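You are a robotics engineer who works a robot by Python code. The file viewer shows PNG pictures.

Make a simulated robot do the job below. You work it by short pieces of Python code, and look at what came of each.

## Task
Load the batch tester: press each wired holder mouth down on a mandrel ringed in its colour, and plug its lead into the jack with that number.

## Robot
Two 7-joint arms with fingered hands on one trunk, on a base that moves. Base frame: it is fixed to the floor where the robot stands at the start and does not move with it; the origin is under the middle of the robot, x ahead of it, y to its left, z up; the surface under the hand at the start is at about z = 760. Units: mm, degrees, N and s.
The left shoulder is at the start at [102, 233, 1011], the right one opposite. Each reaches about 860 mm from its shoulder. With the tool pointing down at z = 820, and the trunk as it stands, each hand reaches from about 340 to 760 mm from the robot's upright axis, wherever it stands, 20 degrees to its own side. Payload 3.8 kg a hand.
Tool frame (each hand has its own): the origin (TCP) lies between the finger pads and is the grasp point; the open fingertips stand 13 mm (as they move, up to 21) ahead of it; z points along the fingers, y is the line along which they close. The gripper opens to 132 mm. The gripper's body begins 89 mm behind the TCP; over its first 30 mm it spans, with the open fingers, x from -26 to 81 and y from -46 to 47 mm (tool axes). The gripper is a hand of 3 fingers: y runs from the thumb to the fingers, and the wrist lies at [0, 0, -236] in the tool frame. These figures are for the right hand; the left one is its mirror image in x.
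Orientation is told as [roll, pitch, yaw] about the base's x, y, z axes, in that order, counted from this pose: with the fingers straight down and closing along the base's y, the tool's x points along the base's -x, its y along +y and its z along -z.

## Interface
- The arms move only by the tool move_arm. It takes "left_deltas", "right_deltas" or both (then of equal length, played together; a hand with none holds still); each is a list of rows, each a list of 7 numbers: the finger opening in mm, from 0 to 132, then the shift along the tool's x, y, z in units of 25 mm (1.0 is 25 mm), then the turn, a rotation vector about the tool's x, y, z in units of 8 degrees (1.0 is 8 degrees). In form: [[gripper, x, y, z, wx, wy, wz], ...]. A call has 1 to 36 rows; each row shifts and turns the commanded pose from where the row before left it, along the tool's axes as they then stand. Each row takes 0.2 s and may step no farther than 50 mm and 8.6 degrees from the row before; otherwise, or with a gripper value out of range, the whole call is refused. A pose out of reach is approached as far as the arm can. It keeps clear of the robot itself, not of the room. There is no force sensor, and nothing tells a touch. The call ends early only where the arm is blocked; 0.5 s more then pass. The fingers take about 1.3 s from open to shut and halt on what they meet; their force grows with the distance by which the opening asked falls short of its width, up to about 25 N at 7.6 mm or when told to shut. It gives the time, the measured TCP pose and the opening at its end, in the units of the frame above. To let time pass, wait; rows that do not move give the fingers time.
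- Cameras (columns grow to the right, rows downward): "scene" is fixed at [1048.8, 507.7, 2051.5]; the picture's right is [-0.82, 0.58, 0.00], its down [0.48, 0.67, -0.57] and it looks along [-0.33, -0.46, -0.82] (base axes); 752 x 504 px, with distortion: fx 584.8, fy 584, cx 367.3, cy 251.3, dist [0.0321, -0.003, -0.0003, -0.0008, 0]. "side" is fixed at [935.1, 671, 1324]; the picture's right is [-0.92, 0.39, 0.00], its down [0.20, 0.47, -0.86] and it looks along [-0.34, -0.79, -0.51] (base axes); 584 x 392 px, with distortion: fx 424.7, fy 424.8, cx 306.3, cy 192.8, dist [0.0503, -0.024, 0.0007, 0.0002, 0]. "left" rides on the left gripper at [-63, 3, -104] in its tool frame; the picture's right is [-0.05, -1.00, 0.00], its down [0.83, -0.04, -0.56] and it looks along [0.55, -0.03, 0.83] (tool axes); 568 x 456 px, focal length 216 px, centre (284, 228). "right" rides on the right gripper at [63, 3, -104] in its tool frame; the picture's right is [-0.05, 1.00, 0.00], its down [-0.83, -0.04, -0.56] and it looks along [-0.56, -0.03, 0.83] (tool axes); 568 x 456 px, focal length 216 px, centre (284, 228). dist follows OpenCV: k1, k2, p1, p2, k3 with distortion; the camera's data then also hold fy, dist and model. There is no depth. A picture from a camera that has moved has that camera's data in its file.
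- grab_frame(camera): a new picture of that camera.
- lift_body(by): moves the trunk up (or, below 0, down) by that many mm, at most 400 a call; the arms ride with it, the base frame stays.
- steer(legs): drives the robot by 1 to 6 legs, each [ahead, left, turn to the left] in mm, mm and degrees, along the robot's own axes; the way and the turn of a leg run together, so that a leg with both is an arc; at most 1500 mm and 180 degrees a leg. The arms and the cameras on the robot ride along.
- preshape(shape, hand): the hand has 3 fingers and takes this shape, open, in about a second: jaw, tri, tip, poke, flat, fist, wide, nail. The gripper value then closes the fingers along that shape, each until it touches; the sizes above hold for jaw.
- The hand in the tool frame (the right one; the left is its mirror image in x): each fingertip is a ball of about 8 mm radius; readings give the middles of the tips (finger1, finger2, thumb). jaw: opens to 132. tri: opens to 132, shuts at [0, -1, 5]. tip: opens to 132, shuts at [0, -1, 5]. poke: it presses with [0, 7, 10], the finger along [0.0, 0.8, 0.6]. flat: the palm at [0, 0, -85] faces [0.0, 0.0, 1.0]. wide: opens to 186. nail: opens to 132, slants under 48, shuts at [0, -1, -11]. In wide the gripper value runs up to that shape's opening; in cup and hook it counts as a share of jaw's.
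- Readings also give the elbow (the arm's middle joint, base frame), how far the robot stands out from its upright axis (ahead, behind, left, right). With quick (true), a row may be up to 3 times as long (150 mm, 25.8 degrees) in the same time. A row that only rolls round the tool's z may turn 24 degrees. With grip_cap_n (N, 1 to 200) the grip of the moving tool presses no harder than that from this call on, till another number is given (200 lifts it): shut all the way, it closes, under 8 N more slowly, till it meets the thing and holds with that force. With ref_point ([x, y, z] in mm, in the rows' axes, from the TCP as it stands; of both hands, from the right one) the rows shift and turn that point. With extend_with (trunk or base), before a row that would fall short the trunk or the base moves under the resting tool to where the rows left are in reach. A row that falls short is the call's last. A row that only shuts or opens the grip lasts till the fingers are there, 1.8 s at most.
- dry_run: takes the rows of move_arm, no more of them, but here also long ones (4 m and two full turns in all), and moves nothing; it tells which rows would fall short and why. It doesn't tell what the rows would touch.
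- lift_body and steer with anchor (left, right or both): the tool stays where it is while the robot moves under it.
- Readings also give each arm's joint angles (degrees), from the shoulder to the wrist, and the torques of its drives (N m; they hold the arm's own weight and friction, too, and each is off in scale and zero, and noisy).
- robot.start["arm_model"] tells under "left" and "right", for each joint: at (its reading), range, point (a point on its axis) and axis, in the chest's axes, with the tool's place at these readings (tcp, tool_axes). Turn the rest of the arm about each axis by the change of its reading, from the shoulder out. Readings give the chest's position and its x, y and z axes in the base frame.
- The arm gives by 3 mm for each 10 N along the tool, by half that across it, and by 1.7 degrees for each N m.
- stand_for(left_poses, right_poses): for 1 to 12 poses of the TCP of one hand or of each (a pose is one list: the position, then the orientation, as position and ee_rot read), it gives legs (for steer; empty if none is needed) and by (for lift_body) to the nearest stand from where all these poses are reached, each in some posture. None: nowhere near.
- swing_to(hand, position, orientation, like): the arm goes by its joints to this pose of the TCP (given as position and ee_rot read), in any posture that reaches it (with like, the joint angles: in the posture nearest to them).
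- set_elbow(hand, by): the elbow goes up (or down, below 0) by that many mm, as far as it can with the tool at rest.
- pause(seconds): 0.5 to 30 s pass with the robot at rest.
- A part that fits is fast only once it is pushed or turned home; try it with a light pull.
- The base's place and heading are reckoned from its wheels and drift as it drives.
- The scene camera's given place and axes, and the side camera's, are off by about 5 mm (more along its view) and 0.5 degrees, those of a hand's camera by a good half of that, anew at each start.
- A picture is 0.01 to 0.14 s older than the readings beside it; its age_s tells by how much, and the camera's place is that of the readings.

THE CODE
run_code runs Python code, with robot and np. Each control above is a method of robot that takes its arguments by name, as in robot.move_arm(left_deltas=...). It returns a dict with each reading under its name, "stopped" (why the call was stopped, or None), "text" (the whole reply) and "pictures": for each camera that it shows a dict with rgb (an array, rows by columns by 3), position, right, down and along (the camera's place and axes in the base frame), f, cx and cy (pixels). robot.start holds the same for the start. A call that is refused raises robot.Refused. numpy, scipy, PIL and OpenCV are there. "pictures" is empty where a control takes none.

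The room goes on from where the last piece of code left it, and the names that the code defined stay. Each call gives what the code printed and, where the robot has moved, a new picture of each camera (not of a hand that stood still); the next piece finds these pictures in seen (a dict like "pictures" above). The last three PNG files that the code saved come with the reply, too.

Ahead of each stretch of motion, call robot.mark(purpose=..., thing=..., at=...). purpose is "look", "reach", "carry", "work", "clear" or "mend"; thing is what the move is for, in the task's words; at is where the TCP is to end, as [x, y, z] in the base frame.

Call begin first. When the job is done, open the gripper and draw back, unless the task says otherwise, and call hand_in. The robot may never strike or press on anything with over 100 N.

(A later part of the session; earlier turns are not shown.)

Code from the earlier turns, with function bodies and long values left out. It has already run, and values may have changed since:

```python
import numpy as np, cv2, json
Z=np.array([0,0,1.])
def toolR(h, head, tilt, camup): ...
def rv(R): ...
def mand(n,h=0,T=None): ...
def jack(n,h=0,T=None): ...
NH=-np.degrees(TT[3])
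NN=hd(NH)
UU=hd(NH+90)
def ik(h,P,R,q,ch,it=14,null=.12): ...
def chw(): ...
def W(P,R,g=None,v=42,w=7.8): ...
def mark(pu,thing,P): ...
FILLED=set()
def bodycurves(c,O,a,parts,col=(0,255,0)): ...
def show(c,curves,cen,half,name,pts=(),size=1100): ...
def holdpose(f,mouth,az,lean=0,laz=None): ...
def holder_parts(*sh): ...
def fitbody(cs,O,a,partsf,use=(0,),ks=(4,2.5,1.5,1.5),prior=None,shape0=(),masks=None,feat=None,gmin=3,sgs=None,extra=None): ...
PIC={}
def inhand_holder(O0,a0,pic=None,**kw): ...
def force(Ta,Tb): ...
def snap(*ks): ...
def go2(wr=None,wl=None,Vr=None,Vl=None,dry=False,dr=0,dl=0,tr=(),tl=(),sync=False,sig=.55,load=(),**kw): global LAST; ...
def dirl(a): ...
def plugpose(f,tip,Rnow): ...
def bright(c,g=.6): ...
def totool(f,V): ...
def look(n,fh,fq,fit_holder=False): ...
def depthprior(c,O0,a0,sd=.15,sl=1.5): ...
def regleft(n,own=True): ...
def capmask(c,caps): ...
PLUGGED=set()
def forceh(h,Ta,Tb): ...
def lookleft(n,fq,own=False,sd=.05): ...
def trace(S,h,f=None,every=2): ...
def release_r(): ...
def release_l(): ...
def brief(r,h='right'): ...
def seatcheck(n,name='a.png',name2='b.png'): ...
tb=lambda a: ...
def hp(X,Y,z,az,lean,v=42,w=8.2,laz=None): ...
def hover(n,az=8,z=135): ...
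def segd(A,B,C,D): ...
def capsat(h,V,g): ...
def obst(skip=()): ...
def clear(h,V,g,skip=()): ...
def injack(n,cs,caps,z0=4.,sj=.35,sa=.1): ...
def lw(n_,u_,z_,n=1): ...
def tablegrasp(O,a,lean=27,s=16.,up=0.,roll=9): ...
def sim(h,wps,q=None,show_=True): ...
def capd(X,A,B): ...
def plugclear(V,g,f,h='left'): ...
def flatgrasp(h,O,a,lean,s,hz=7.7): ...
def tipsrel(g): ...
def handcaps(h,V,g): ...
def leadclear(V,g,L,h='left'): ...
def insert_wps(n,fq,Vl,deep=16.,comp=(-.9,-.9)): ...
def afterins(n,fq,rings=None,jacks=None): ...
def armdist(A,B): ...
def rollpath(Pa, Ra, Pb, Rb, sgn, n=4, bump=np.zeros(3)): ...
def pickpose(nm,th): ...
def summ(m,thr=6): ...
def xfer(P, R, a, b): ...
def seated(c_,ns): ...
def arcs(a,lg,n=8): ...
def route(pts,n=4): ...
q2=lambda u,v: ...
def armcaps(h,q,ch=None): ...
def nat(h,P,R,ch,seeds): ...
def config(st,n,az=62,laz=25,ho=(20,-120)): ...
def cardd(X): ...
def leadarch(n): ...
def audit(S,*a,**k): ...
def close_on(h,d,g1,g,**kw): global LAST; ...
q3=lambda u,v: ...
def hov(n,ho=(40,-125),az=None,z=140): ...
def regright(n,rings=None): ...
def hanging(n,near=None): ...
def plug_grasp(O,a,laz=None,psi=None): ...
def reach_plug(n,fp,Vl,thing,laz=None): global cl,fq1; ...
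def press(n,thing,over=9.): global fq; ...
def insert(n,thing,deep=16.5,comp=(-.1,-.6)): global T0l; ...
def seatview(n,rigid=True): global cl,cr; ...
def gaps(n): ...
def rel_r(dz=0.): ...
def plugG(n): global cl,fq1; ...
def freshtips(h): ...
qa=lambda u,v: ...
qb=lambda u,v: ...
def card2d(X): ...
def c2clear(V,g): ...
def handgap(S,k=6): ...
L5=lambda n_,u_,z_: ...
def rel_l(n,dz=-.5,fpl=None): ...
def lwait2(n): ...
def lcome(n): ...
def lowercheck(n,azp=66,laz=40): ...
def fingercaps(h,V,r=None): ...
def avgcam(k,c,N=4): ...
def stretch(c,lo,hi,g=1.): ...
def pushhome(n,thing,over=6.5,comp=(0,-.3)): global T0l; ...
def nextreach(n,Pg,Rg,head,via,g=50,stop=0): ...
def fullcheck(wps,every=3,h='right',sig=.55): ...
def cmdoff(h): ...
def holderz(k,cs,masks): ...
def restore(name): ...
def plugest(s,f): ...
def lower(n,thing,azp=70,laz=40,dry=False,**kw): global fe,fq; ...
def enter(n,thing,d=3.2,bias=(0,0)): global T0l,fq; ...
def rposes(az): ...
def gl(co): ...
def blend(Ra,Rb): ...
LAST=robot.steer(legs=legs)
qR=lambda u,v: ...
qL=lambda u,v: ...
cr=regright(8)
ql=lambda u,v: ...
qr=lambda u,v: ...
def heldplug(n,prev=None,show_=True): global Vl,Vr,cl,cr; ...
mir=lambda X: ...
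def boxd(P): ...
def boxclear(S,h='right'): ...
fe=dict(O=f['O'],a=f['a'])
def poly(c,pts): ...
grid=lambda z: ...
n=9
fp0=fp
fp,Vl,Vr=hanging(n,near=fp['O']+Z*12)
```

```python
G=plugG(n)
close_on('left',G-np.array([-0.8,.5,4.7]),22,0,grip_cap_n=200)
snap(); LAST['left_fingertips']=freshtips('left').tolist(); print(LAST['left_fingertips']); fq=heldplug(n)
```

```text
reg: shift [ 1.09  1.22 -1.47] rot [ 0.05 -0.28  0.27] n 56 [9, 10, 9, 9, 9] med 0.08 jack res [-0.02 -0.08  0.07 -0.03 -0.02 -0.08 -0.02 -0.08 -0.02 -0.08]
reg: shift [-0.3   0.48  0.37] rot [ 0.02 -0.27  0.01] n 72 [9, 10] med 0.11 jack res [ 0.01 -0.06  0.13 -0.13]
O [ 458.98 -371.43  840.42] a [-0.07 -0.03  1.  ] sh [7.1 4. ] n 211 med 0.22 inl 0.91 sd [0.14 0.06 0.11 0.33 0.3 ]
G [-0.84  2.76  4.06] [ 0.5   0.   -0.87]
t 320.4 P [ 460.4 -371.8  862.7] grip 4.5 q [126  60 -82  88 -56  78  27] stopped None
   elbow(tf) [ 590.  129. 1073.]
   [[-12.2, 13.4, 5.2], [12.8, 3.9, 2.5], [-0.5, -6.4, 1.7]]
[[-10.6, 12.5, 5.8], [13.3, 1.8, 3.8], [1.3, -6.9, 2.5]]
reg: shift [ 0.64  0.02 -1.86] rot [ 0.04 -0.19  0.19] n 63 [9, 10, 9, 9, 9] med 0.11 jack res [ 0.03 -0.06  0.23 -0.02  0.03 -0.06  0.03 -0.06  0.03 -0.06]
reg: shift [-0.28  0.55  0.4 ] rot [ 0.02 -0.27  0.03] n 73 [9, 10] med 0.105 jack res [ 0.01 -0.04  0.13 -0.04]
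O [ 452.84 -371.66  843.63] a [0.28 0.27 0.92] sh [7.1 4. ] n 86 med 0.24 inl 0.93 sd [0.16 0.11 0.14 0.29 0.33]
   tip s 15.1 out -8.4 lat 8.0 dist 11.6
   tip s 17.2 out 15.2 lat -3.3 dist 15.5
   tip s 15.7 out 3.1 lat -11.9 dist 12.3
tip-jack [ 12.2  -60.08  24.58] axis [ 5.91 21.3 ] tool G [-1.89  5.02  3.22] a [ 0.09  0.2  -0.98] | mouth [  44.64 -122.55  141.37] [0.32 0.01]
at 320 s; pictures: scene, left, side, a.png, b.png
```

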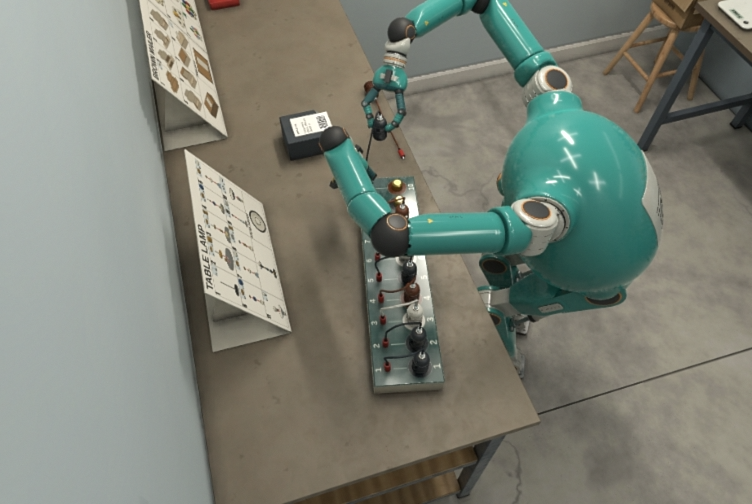

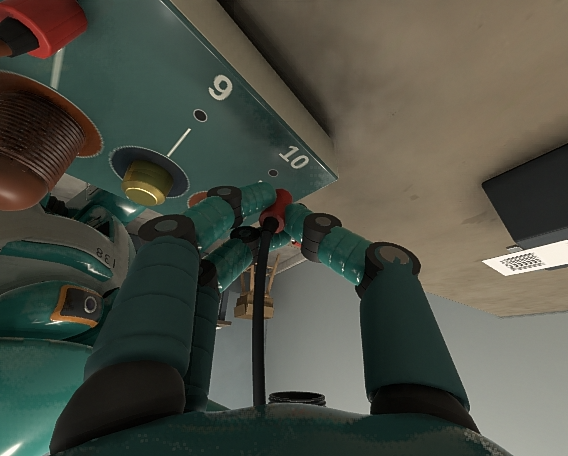

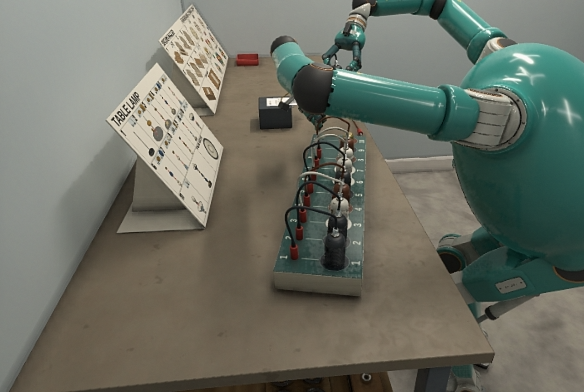

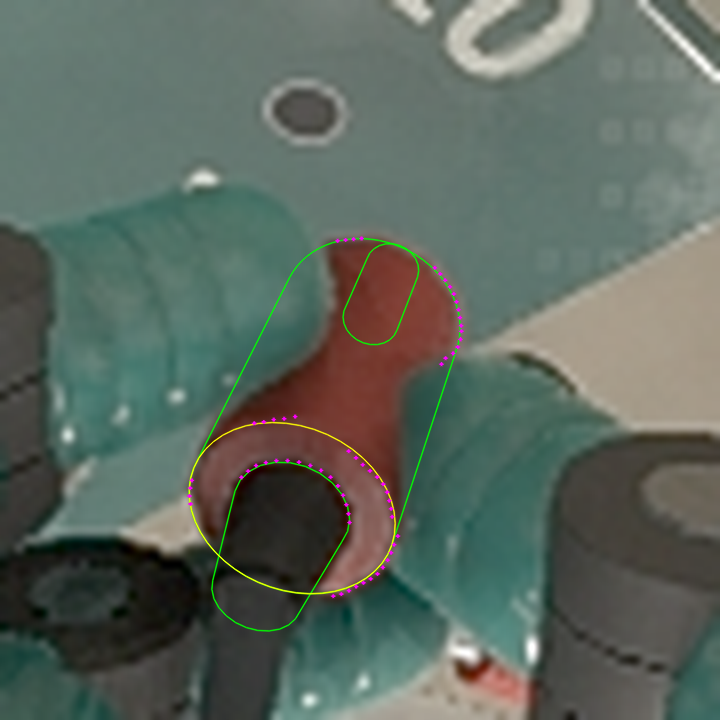

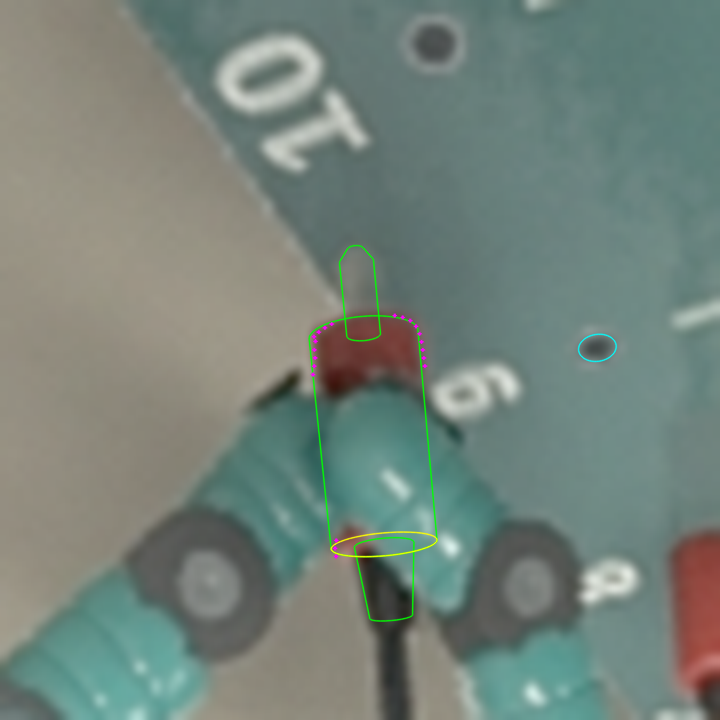

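```python
snap(); LAST['left_fingertips']=freshtips('left').tolist(); print(LAST['left_fingertips']); fq=heldplug(n,fq,show_=False)
f=inhand_holder(fe['O'],fe['a'],pic=PIC['right'],name='c.png'); fe=dict(O=f['O'],a=f['a'])
lower(n,'black holder onto mandrel 9',azp=64,laz=42,dry=True)
```

```text
[[-10.6, 12.5, 5.8], [13.3, 1.8, 3.8], [1.3, -6.9, 2.5]]
reg: shift [ 0.64 -0.01 -1.79] rot [ 0.02 -0.18  0.19] n 63 [9, 10, 9, 9, 9] med 0.1 jack res [ 0.03 -0.05  0.2  -0.03  0.03 -0.05  0.03 -0.05  0.03 -0.05]
reg: shift [-0.29  0.56  0.39] rot [ 0.02 -0.27  0.03] n 73 [9, 10] med 0.105 jack res [ 0.01 -0.04  0.15 -0.04]
O [ 452.85 -371.65  843.65] a [0.28 0.27 0.92] sh [7.1 4. ] n 86 med 0.24 inl 0.91 sd [0.16 0.11 0.13 0.29 0.33]
   tip s 15.2 out -8.4 lat 8.0 dist 11.6
   tip s 17.2 out 15.2 lat -3.3 dist 15.6
   tip s 15.7 out 3.1 lat -11.9 dist 12.3
tip-jack [ 12.19 -60.07  24.6 ] axis [ 6.01 21.28] tool G [-1.91  5.02  3.23] a [ 0.09  0.2  -0.98] | mouth [  44.63 -122.55  141.37] [0.31 0.01]
O [23.23  1.34 25.76] a [-0.76 -0.02 -0.65] sh [] n 256 med 0.33 inl 0.81 sd [0.2  0.07 0.28 0.34 0.47]
theta 40.8 G [-1.    0.77  4.87]
([(np.float64(19.2), 'H8', 4), (np.float64(25.6), 'M10', 9)], 'panel', np.float64(12.9)) ([(np.float64(18.3), 'S8', 5), (np.float64(19.0), 'P8', 5)], 'panel', np.float64(2.3))
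hand gaps 14.5 18.8 13.9
12 rows ['every row is in reach']
0 arms 74  | r [ 488 -267  948] q[138  77 -87 108 -43  49  54] card 392 lead 158 e 0 | l [ 551 -213  862] q[127  60 -82  89 -56  78  27] card 242 lead 44 e 0
4 arms 32  | r [ 477 -201  905] q[140  73 -93 121 -58  34  73] card 381 lead 92 e 0 | l [ 549 -190  858] q[131  58 -86  90 -60  85  31] card 256 lead 33 e 0
8 arms 15  | r [ 471 -150  862] q[ 144   66 -103  128  -83   21  100] card 370 lead 43 e 0 | l [ 546 -168  852] q[134  56 -90  92 -63  91  35] card 267 lead 20 e 0
11 arms 11  | r [ 473 -143  841] q[ 142   63 -103  128  -93   20  108] card 361 lead 35 e 0 | l [ 547 -164  845] q[133  56 -90  92 -63  90  35] card 263 lead 17 e 0
{'right card': 362, 'right leads': 36, 'right -err': 0, 'left card': 243, 'left leads': 17, 'left -err': 0, 'arms': 12}
at 320 s; pictures: scene, side, c.png
```

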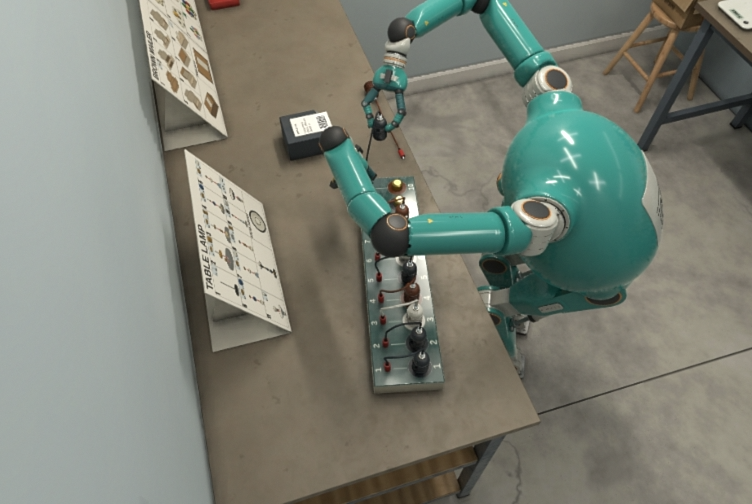

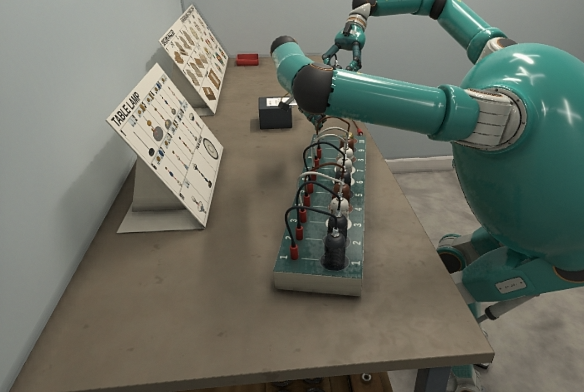

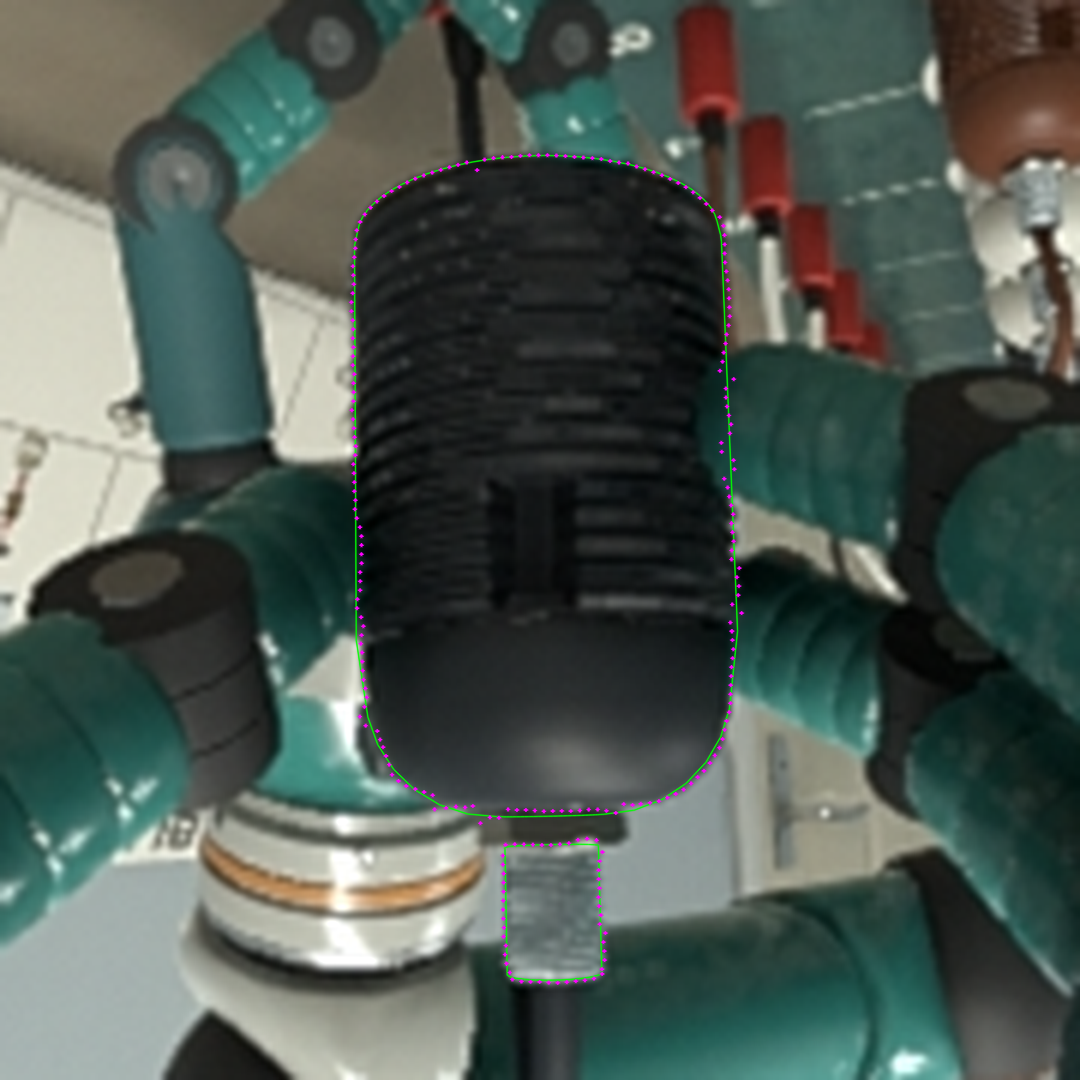

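```python
def gaps(n,azp,laz):
    PR_,RR_=holdpose(fe,mand(n,31),NH+azp); PL_,RL_=plugpose(fq,jack(n,6),toolR('left',NH+180+laz,16,False))
    ch=chw(); out=[]
    for dr_,dl_ in ((0,0),(31,2),(31,16)):
        a=capsat('right',(PR_-Z*dr_,RR_),32); b=capsat('left',(PL_-Z*dl_,RL_),6)
        qr=ik('right',PR_-Z*dr_,RR_,np.array([142,63,-103,128,-93,20,108.]),ch,20,.05)[0]; ql=ik('left',PL_-Z*dl_,RL_,np.array([133,56,-90,92,-63,90,35.]),ch,20,.05)[0]
        d=min((segd(A,B,C,D)-r1-r2,i,j) for i,(A,B,r1) in enumerate(a) for j,(C,D,r2) in enumerate(b))
        out.append((round(d[0]),d[1],d[2],round(armdist(armcaps('right',qr,ch),armcaps('left',ql,ch)))))
    Ls=np.concatenate([leadarch(k) for k in PLUGGED]); ld=[round(min(capd(Ls,A,B)-r-2.5 for A,B,r in cs_)) for cs_ in (a,b)]
    return out,ld,[(round(x[0]),x[1]) for x in clear('right',(PR_-Z*31,RR_),45,(n,))[0]],[(round(x[0]),x[1]) for x in clear('left',(PL_-Z*16,RL_),28,(n,))[0]],np.round(qr).astype(int),np.round(ql).astype(int)
for azp in (56,64,72):
    for laz in (30,42,54): print(azp,laz,*gaps(9,azp,laz))
```

```text
56 30 [(21, 8, 1, 12), (23, 8, 0, 12), (21, 8, 1, 11)] [44, 18] [(15, 'H8'), (22, 'M10')] [(16, 'S8'), (17, 'P8')] [ 130   62  -95  133 -122   31  136] [132  54 -90  93 -65  90  25]
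56 42 [(18, 8, 1, 15), (22, 8, 1, 14), (17, 8, 1, 13)] [44, 20] [(15, 'H8'), (22, 'M10')] [(18, 'S8'), (19, 'P8')] [ 130   62  -95  133 -122   31  136] [132  56 -91  93 -64  88  35]
56 54 [(15, 8, 1, 17), (19, 8, 1, 16), (15, 8, 1, 16)] [44, 24] [(15, 'H8'), (22, 'M10')] [(22, 'S8'), (23, 'P8')] [ 130   62  -95  133 -122   31  136] [132  57 -91  94 -63  86  46]
64 30 [(18, 8, 1, 8), (20, 8, 0, 8), (17, 8, 1, 7)] [46, 18] [(19, 'H8'), (26, 'M10')] [(16, 'S8'), (17, 'P8')] [ 135   62 -101  128 -104   21  114] [132  54 -90  93 -65  90  25]
64 42 [(15, 8, 1, 11), (19, 8, 1, 10), (14, 8, 1, 10)] [46, 20] [(19, 'H8'), (26, 'M10')] [(18, 'S8'), (19, 'P8')] [ 135   62 -101  128 -104   21  114] [132  56 -91  93 -64  88  35]
64 54 [(12, 8, 1, 13), (17, 8, 1, 13), (11, 8, 1, 12)] [46, 24] [(19, 'H8'), (26, 'M10')] [(22, 'S8'), (23, 'P8')] [ 135   62 -101  128 -104   21  114] [132  57 -91  94 -63  86  46]
72 30 [(15, 8, 1, 4), (18, 8, 0, 4), (14, 8, 1, 3)] [49, 18] [(24, 'H8'), (30, 'M10')] [(16, 'S8'), (17, 'P8')] [ 133   62 -100  123  -75   21   79] [132  54 -90  93 -65  90  25]
72 42 [(12, 8, 1, 6), (16, 9, 1, 6), (11, 8, 1, 5)] [49, 20] [(24, 'H8'), (30, 'M10')] [(18, 'S8'), (19, 'P8')] [ 133   62 -100  123  -75   21   79] [132  56 -91  93 -64  88  35]
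72 54 [(10, 8, 1, 9), (12, 9, 1, 8), (9, 8, 1, 7)] [49, 24] [(24, 'H8'), (30, 'M10')] [(22, 'S8'), (23, 'P8')] [ 133   62 -100  123  -75   21   79] [132  57 -91  94 -63  86  46]
at 320 s; pictures: none, as the robot has not moved
```

```python
print(robot.start['arm_model']['right']['range'])
lower(n,'black holder onto mandrel 9',azp=60,laz=46,grip_cap_n=200)
```

```text
[[-66.0, 170.0], [-23.0, 147.0], [-147.0, 147.0], [2.0, 144.0], [-164.0, 164.0], [-115.0, 115.0], [-172.0, 172.0]]
([(np.float64(17.1), 'H8', 4), (np.float64(23.6), 'M10', 9)], 'panel', np.float64(12.9)) ([(np.float64(19.5), 'S8', 5), (np.float64(20.1), 'P8', 5)], 'panel', np.float64(2.3))
hand gaps 15.1 19.4 14.5
12 rows ['every row is in reach']
0 arms 74  | r [ 488 -267  948] q[138  77 -87 108 -44  49  55] card 392 lead 158 e 0 | l [ 551 -213  862] q[127  60 -82  89 -56  78  27] card 243 lead 44 e 0
4 arms 33  | r [ 477 -201  905] q[142  73 -95 123 -62  32  79] card 381 lead 91 e 0 | l [ 549 -190  858] q[131  59 -86  90 -60  84  33] card 257 lead 33 e 0
8 arms 18  | r [ 471 -150  862] q[ 146   65 -104  130  -96   21  117] card 371 lead 42 e 0 | l [ 547 -168  852] q[134  56 -90  92 -62  90  38] card 267 lead 19 e 0
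11 arms 14  | r [ 473 -143  841] q[ 141   63 -101  130 -106   23  123] card 362 lead 34 e 0 | l [ 548 -164  845] q[133  57 -90  93 -63  89  38] card 264 lead 16 e 0
{'right card': 363, 'right leads': 35, 'right -err': 0, 'left card': 243, 'left leads': 16, 'left -err': 0, 'arms': 14}
t 323.2 P [ 405.  -281.1  875.3] grip 29.9 q [ 144   62 -106  130 -109   20  128] stopped None
   elbow(tf) [ 183. -494. 1144.]
   right rows 12 off [ 1.2  0.8 -0.5] [-0.06 -0.25 -0.31]
t 323.2 P [ 471.  -323.7  845.6] grip 3.1 q [133  56 -90  92 -63  90  38] stopped None
   elbow(tf) [ 586.  106. 1101.]
   left rows 12 off [-1.2 -1.7  0.9] [ 0.05  0.11 -0.16]
[[12.2, 23.5, 5.4], [-11.6, 24.0, 4.8], [0.4, -21.9, 4.0]] [[-12.5, 14.3, 5.9], [11.7, 1.1, 2.0], [0.8, -5.4, 2.6]]
O [21.64  1.14 27.35] a [-0.72 -0.   -0.7 ] sh [] n 253 med 0.25 inl 0.81 sd [0.2  0.06 0.23 0.33 0.52]
theta 44.2 G [-1.29  1.07  5.03]
reg: shift [ 0.62  0.15 -0.7 ] rot [ 0.   -0.15  0.23] n 42 [9, 9, 9, 9] med 0.065 jack res [ 0.01 -0.04  0.01 -0.04  0.01 -0.04  0.01 -0.04]
reg: shift [-0.82 -0.15 -0.33] rot [-0.1  -0.22 -0.02] n 61 [9, 10] med 0.095 jack res [ 0.22 -0.32  0.84 -0.09]
O [ 467.22 -316.77  826.55] a [0.11 0.04 0.99] sh [7.1 4. ] n 107 med 0.23 inl 0.92 sd [0.1  0.11 0.09 0.31 0.25]
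   tip s 16.6 out 11.0 lat 8.3 dist 13.8
   tip s 17.3 out -13.3 lat -5.3 dist 14.3
   tip s 15.7 out -2.4 lat -11.6 dist 11.8
tip-jack [-3.07 -2.69  6.79] axis [4.4  5.17] tool G [-1.58  6.21  3.66] a [-0.03  0.19 -0.98] | mouth [ 1.54  3.38 30.6 ] [-2.7  -2.59]
at 327 s; pictures: scene, right, left, side, c.png, a.png, b.png
```

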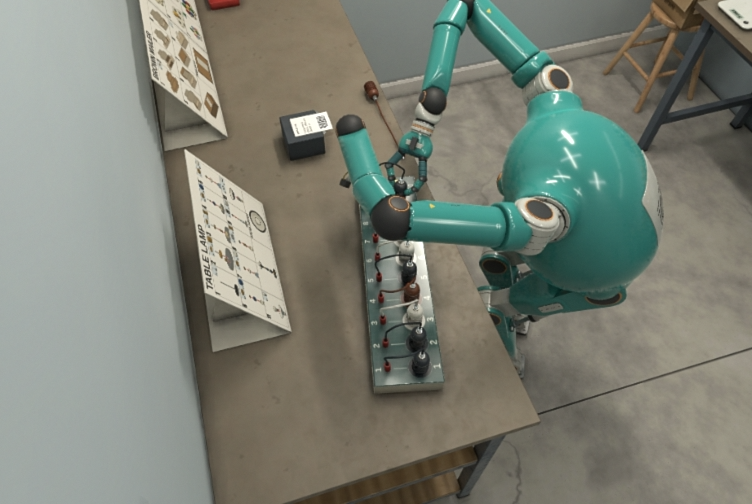

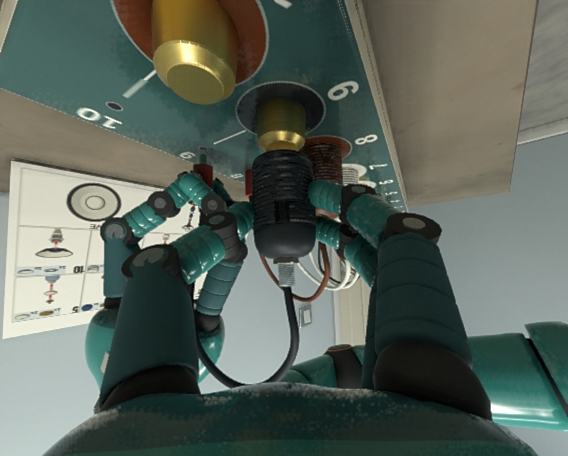

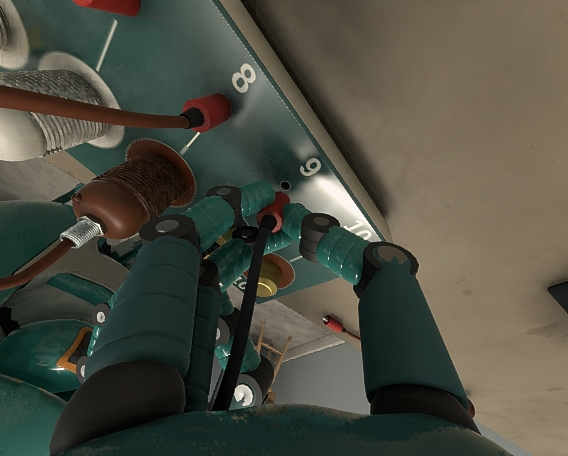

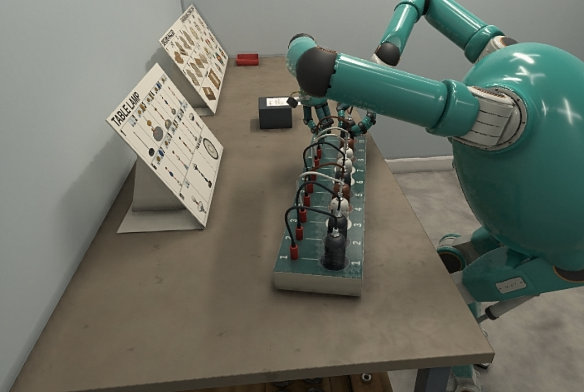

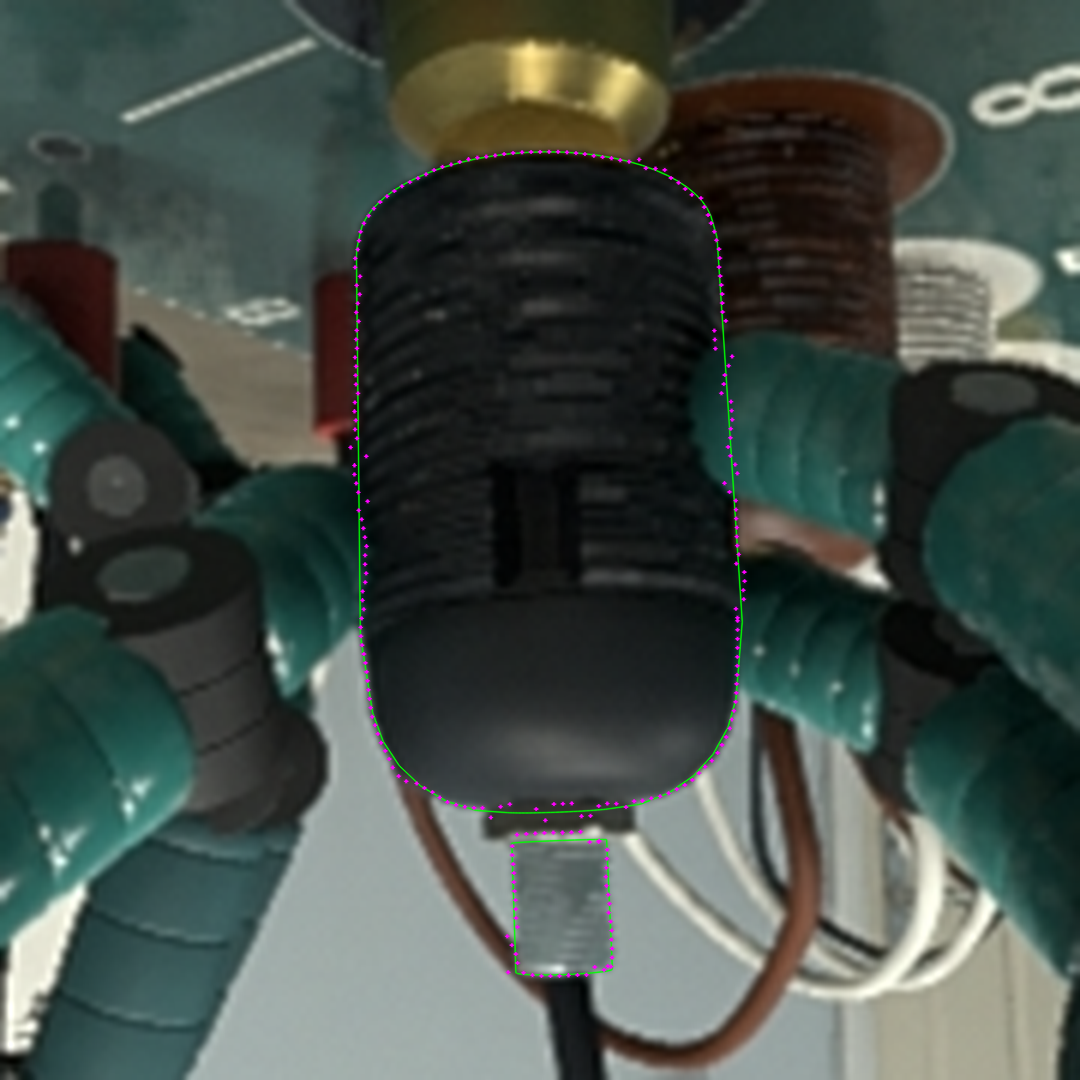

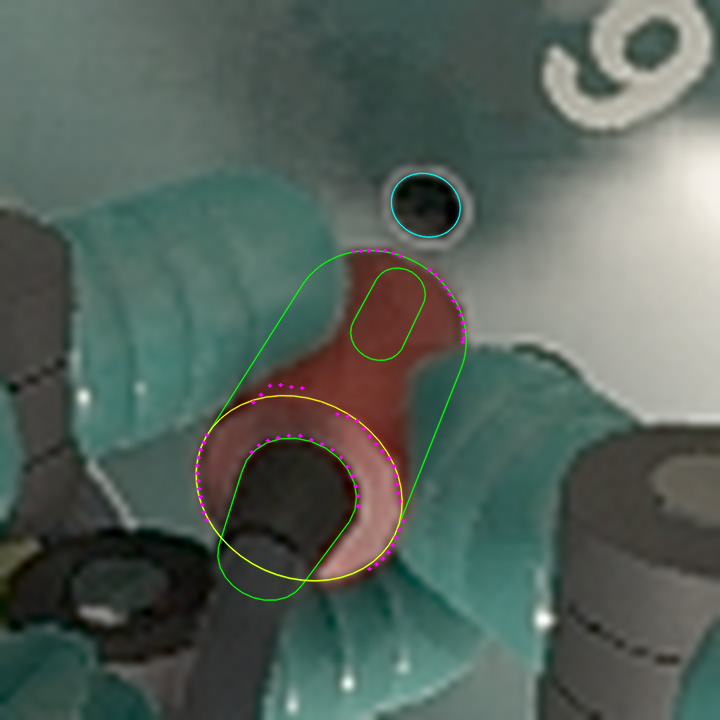

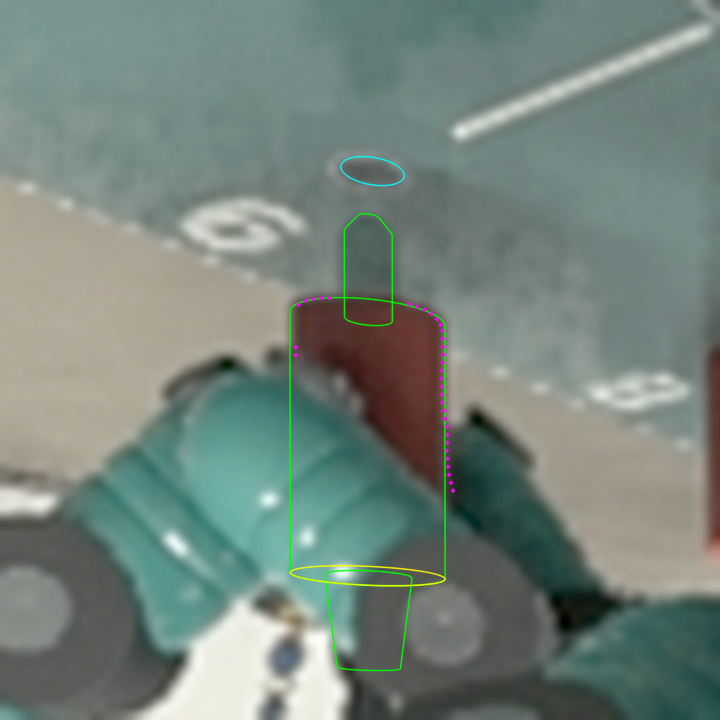

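```python
for azp in (46,53,60):
    for laz in (46,60,75): print(azp,laz,*gaps(9,azp,laz))
ch=chw(); print('now',armdist(armcaps('right',np.array(LAST['right_joint angles']),ch),armcaps('left',np.array(LAST['left_joint angles']),ch)))
```

```text
46 46 [(20, 8, 1, 15), (23, 8, 1, 14), (19, 8, 1, 13)] [40, 27] [(10, 'H8'), (18, 'M10')] [(22, 'S8'), (23, 'P8')] [ 130   58  -90  135 -125   44  150] [135  53 -93  94 -67  90  42]
46 60 [(18, 8, 2, 18), (21, 8, 1, 17), (17, 8, 1, 16)] [40, 30] [(10, 'H8'), (18, 'M10')] [(27, 'S8'), (28, 'P8')] [ 130   58  -90  135 -125   44  150] [134  55 -94  93 -65  88  54]
46 75 [(17, 8, 2, 20), (21, 8, 1, 20), (17, 8, 1, 19)] [40, 34] [(10, 'H8'), (18, 'M10')] [(32, 'P8'), (34, 'P8')] [ 130   58  -90  135 -125   44  150] [135  56 -94  94 -63  86  67]
53 46 [(17, 8, 1, 12), (20, 8, 1, 11), (16, 8, 1, 10)] [43, 27] [(13, 'H8'), (21, 'M10')] [(22, 'S8'), (23, 'P8')] [ 134   60  -96  132 -118   34  139] [135  53 -93  94 -67  90  42]
53 60 [(15, 8, 2, 15), (19, 8, 1, 14), (14, 8, 1, 14)] [43, 30] [(13, 'H8'), (21, 'M10')] [(27, 'S8'), (28, 'P8')] [ 134   60  -96  132 -118   34  139] [134  55 -94  93 -65  88  54]
53 75 [(14, 8, 2, 18), (19, 8, 1, 17), (14, 8, 1, 16)] [43, 34] [(13, 'H8'), (21, 'M10')] [(32, 'P8'), (34, 'P8')] [ 134   60  -96  132 -118   34  139] [135  56 -94  94 -63  86  67]
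60 46 [(14, 8, 1, 8), (18, 8, 1, 8), (13, 8, 1, 7)] [45, 27] [(17, 'H8'), (24, 'M10')] [(22, 'S8'), (23, 'P8')] [ 138   61 -102  129 -106   25  123] [135  53 -93  94 -67  90  42]
60 60 [(12, 8, 2, 12), (16, 8, 1, 11), (11, 8, 1, 10)] [45, 30] [(17, 'H8'), (24, 'M10')] [(27, 'S8'), (28, 'P8')] [ 138   61 -102  129 -106   25  123] [134  55 -94  93 -65  88  54]
60 75 [(11, 9, 3, 14), (15, 9, 1, 14), (12, 8, 1, 13)] [45, 34] [(17, 'H8'), (24, 'M10')] [(32, 'P8'), (34, 'P8')] [ 138   61 -102  129 -106   25  123] [135  56 -94  94 -63  86  67]
now 12.479181162303433
at 327 s; pictures: none, as the robot has not moved
```

```python
def press2(n,thing,azp,laz,over=9.,dry=False):
    global fq
    T0=LAST['right_joint torques']
    P1,Rn=holdpose(fe,mand(n,24),NH+azp); wr=[W(P1,Rn,v=7,w=2.5),W(P1-Z*22,Rn,v=7),W(P1-Z*(24+over),Rn,v=4)]
    PL_,RL_=plugpose(fq,jack(n,4.),toolR('left',NH+180+laz,16,False)); wl=[W(PL_,RL_,v=2,w=1.7)]
    S=go2(wr,wl,Vr,Vl,dry=True); audit(S,every=2,f=fe); print(handgap(S,len(S['right'])))
    if dry or not S['ok']: return
    mark('work',thing,wr[-1]['P']); S=go2(wr,wl,Vr,Vl,load=('right',))
    print('force',force(T0,LAST['right_joint torques']),LAST['right_fingertips'],LAST['left_fingertips'])
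    fq=heldplug(n,fq)
    g=fitbody([cr],mand(n),Z,holder_parts,use=(0,1),masks=[capmask(cr,fingercaps('right',Vr))],ks=(3,2,1.5,1.2),prior=lambda O,a:list((O-mand(n))[:2]/.3)+list(a[:2]/.02)); print('holder mouth above panel',g['O']-mand(n),np.degrees(dirl(g['a'])[:2]),g['n'],round(g['med'],2))
    show(bright(cr,.6),bodycurves(cr,mand(n),Z,holder_parts()),mand(n,25),80,'c.png',size=800)
print(np.degrees(rv(holdpose(fe,mand(n,24),NH+55)[1]@Vr[1].T)),np.degrees(rv(plugpose(fq,jack(n,4.),toolR('left',NH+180+56,16,False))[1]@Vl[1].T)))
for h in ('right','left'): print(cmdoff(h))
press2(n,'black holder onto mandrel 9',55,56)
```

```text
[-0.7   3.68 -4.75] [ 2.74 -6.24  9.4 ]
[0.88 0.06 0.21]
[ 0.26  0.36 -0.83]
10 rows ['every row is in reach']
0 arms 13  | r [ 475 -141  840] q[ 144   62 -104  130 -109   22  128] card 361 lead 33 e 0 | l [ 547 -166  845] q[133  56 -90  92 -63  90  38] card 264 lead 18 e 0
2 arms 13  | r [ 473 -143  835] q[ 142   61 -101  131 -110   28  133] card 361 lead 34 e 0 | l [ 547 -166  845] q[134  56 -91  92 -63  90  41] card 264 lead 19 e 0
4 arms 12  | r [ 473 -143  822] q[ 138   61  -99  131 -113   30  135] card 358 lead 38 e 0 | l [ 548 -166  844] q[135  55 -92  92 -64  90  45] card 264 lead 19 e 0
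6 arms 12  | r [ 473 -143  810] q[ 135   60  -97  131 -116   32  135] card 355 lead 42 e 0 | l [ 548 -166  843] q[135  55 -92  92 -64  90  48] card 264 lead 20 e 0
8 arms 13  | r [ 473 -143  803] q[ 132   60  -96  131 -117   33  135] card 353 lead 43 e 0 | l [ 549 -166  843] q[136  54 -93  92 -64  90  50] card 264 lead 20 e 0
9 arms 13  | r [ 473 -143  801] q[ 131   60  -95  131 -117   33  135] card 353 lead 43 e 0 | l [ 549 -166  843] q[136  54 -93  92 -64  90  50] card 264 lead 20 e 0
{'right card': 354, 'right leads': 33, 'right -err': 0, 'left card': 265, 'left leads': 19, 'left -err': 0, 'arms': 12}
[np.float64(14.5), np.float64(14.7), np.float64(15.0), np.float64(15.0), np.float64(15.5), np.float64(17.0), np.float64(18.7), np.float64(20.4), np.float64(21.9), np.float64(22.2)]
t 333.2 P [ 404.3 -282.7  843.8] grip 30.9 q [ 139   60 -103  131 -120   28  140] stopped None
   elbow(tf) [ 199. -498. 1122.]
   right rows 10 off [ 0.4 -0.3  7.8] [-0.02 -0.76  0.08]
t 333.2 P [ 472.2 -322.   841.4] grip 2.6 q [135  54 -93  93 -64  90  50] stopped None
   elbow(tf) [ 580.   97. 1109.]
   left rows 10 off [-0.6  2.  -1.4] [0.01 0.04 0.01]
force [ -1.39  -1.69 -12.82] [[12.2, 23.1, 3.8], [-11.6, 24.0, 4.8], [-0.3, -22.6, 3.4]] [[-12.2, 13.4, 5.9], [12.6, 2.2, 2.1], [0.8, -5.4, 2.6]]
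reg: shift [ 0.58  0.   -0.53] rot [ 0.02 -0.29  0.25] n 51 [9, 9, 9, 9] med 0.07 jack res [-0.02 -0.   -0.02 -0.   -0.02 -0.   -0.02 -0.  ]
reg: shift [0.24 0.17 0.45] rot [ 0.02 -0.17  0.04] n 62 [10] med 0.085 jack res [ 0.22 -0.54]
O [ 468.37 -314.26  824.05] a [ 0.06 -0.01  1.  ] sh [7.1 4. ] n 83 med 0.16 inl 0.86 sd [0.11 0.17 0.15 0.41 0.28]
   tip s 16.4 out 10.8 lat 7.5 dist 13.2
   tip s 16.7 out -14.2 lat -3.8 dist 14.7
   tip s 15.8 out -2.4 lat -11.4 dist 11.6
tip-jack [-3.15  0.81  4.24] axis [3.23 0.88] tool G [-1.51  6.03  3.4 ] a [-0.07  0.16 -0.98] | mouth [-0.01  0.18 -0.37] [-0.69 -0.36]
holder mouth above panel [ 0.3  -0.12  0.5 ] [0.92 1.65] 191 0.28
at 335 s; pictures: scene, right, left, side, a.png, b.png, c.png
```

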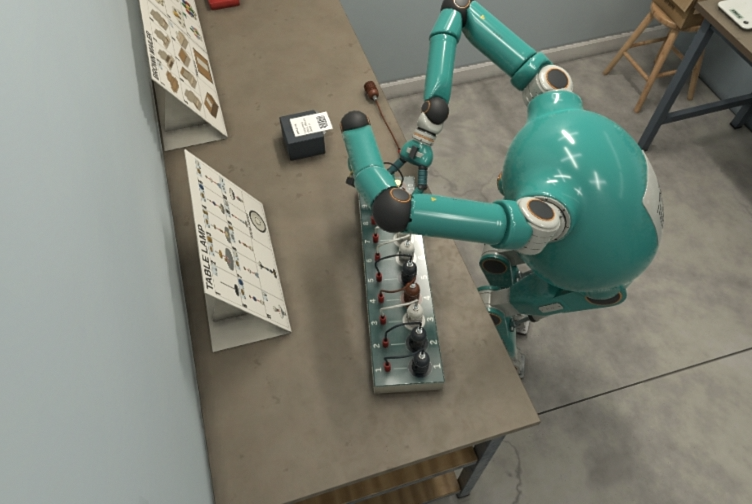

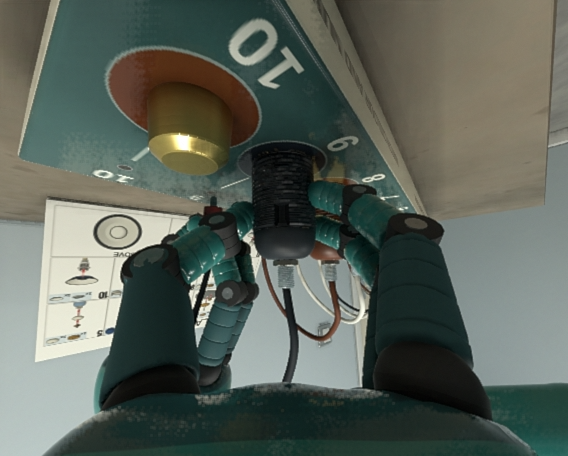

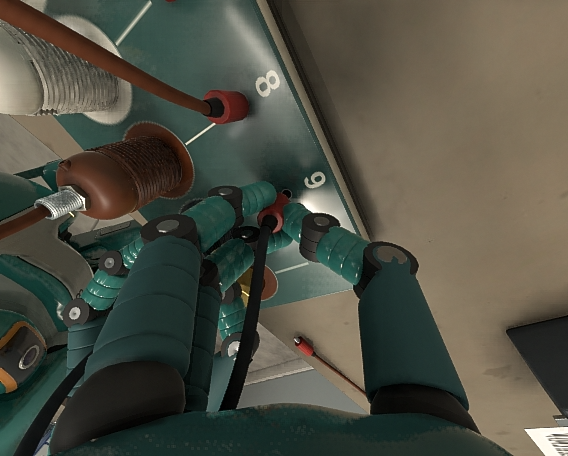

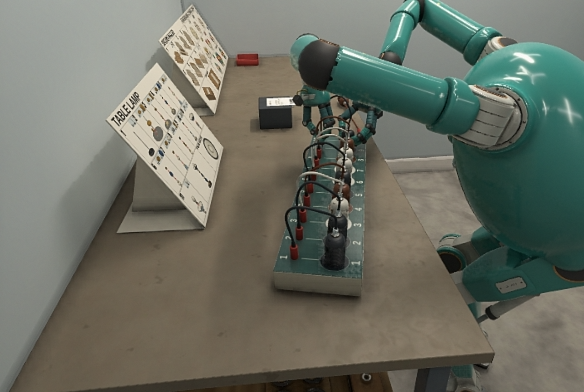

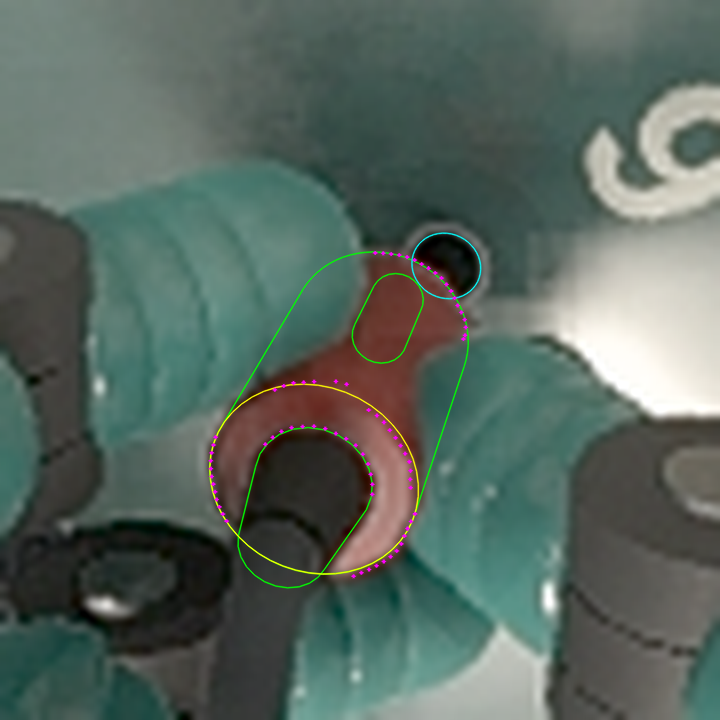

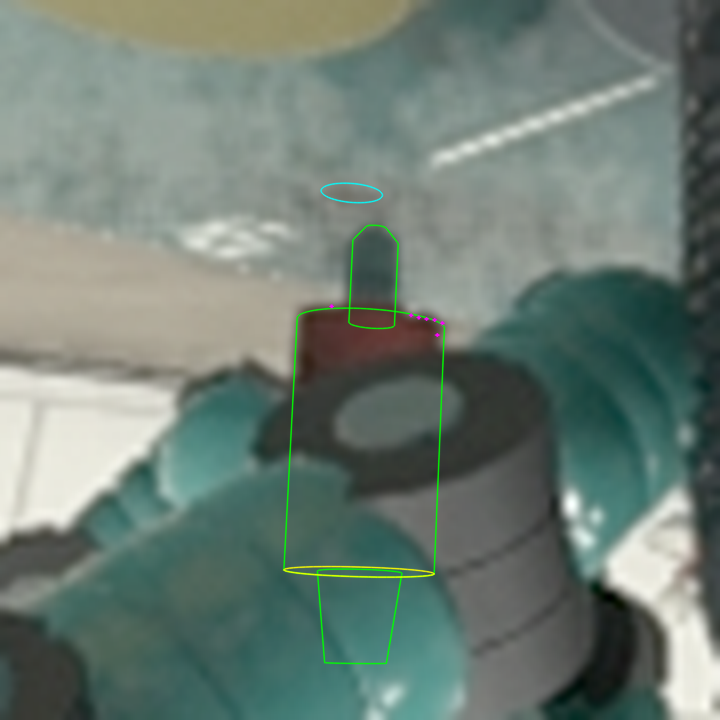

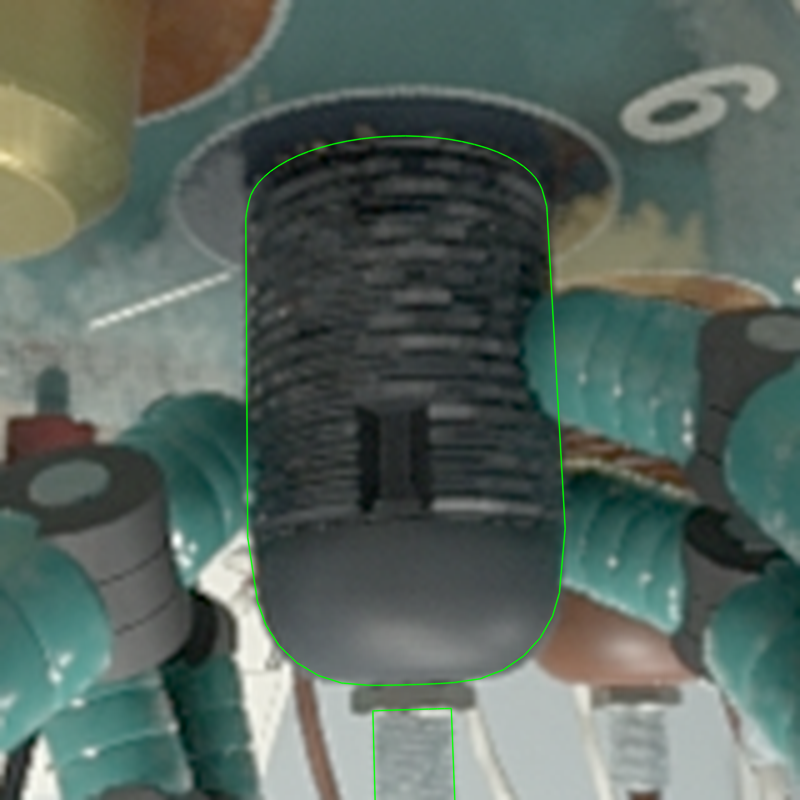

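```python
FILLED.add(9)
print(cmdoff('left'))
P1,R1=plugpose(fq,jack(n,1.6),Vl[1]); wl=[W(P1,R1,v=1.8,w=1.2)]
S=go2(None,wl,None,Vl,dry=True); audit(S,every=0)
mark('work','plug into jack 9',P1-Z*11.6); S=go2(None,wl,None,Vl); print(LAST['left_fingertips']); fq=heldplug(n,fq)
```

```text
[ 1.73 -1.74  0.73]
5 rows ['every row is in reach']
{'left card': 265, 'left leads': 19, 'left -err': 0, 'arms': 10}
t 341.1 P [ 473.8 -325.4  840.5] grip 2.3 q [136  54 -94  94 -67  90  52] stopped None
   elbow(tf) [ 578.   93. 1111.]
   left rows 5 off [ 0.9 -1.6  1.5] [ 0.18 -0.03 -0.09]
[[-12.2, 13.4, 5.9], [12.5, 1.3, 1.9], [0.8, -5.4, 2.6]]
reg: shift [0.81 0.81 0.23] rot [-0.05 -0.16  0.23] n 48 [] med 0.085 jack res []
reg: shift [0.32 0.11 0.44] rot [ 0.03 -0.2   0.03] n 59 [9, 10] med 0.085 jack res [ 1.65 -3.33  0.26 -0.54]
O [ 470.28 -318.34  821.02] a [0.02 0.03 1.  ] sh [7.1 4. ] n 90 med 0.22 inl 0.92 sd [0.13 0.16 0.11 0.4  0.3 ]
   tip s 16.8 out 11.2 lat 7.4 dist 13.4
   tip s 16.1 out -13.8 lat -4.7 dist 14.6
   tip s 15.4 out -2.1 lat -11.4 dist 11.6
tip-jack [ 1.09 -1.93  1.2 ] axis [0.27 1.96] tool G [-1.26  6.12  3.23] a [-0.1   0.17 -0.98] | mouth [-0.09  0.23 -0.4 ] [-0.68 -0.36]
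at 341 s; pictures: scene, left, side, a.png, b.png
```

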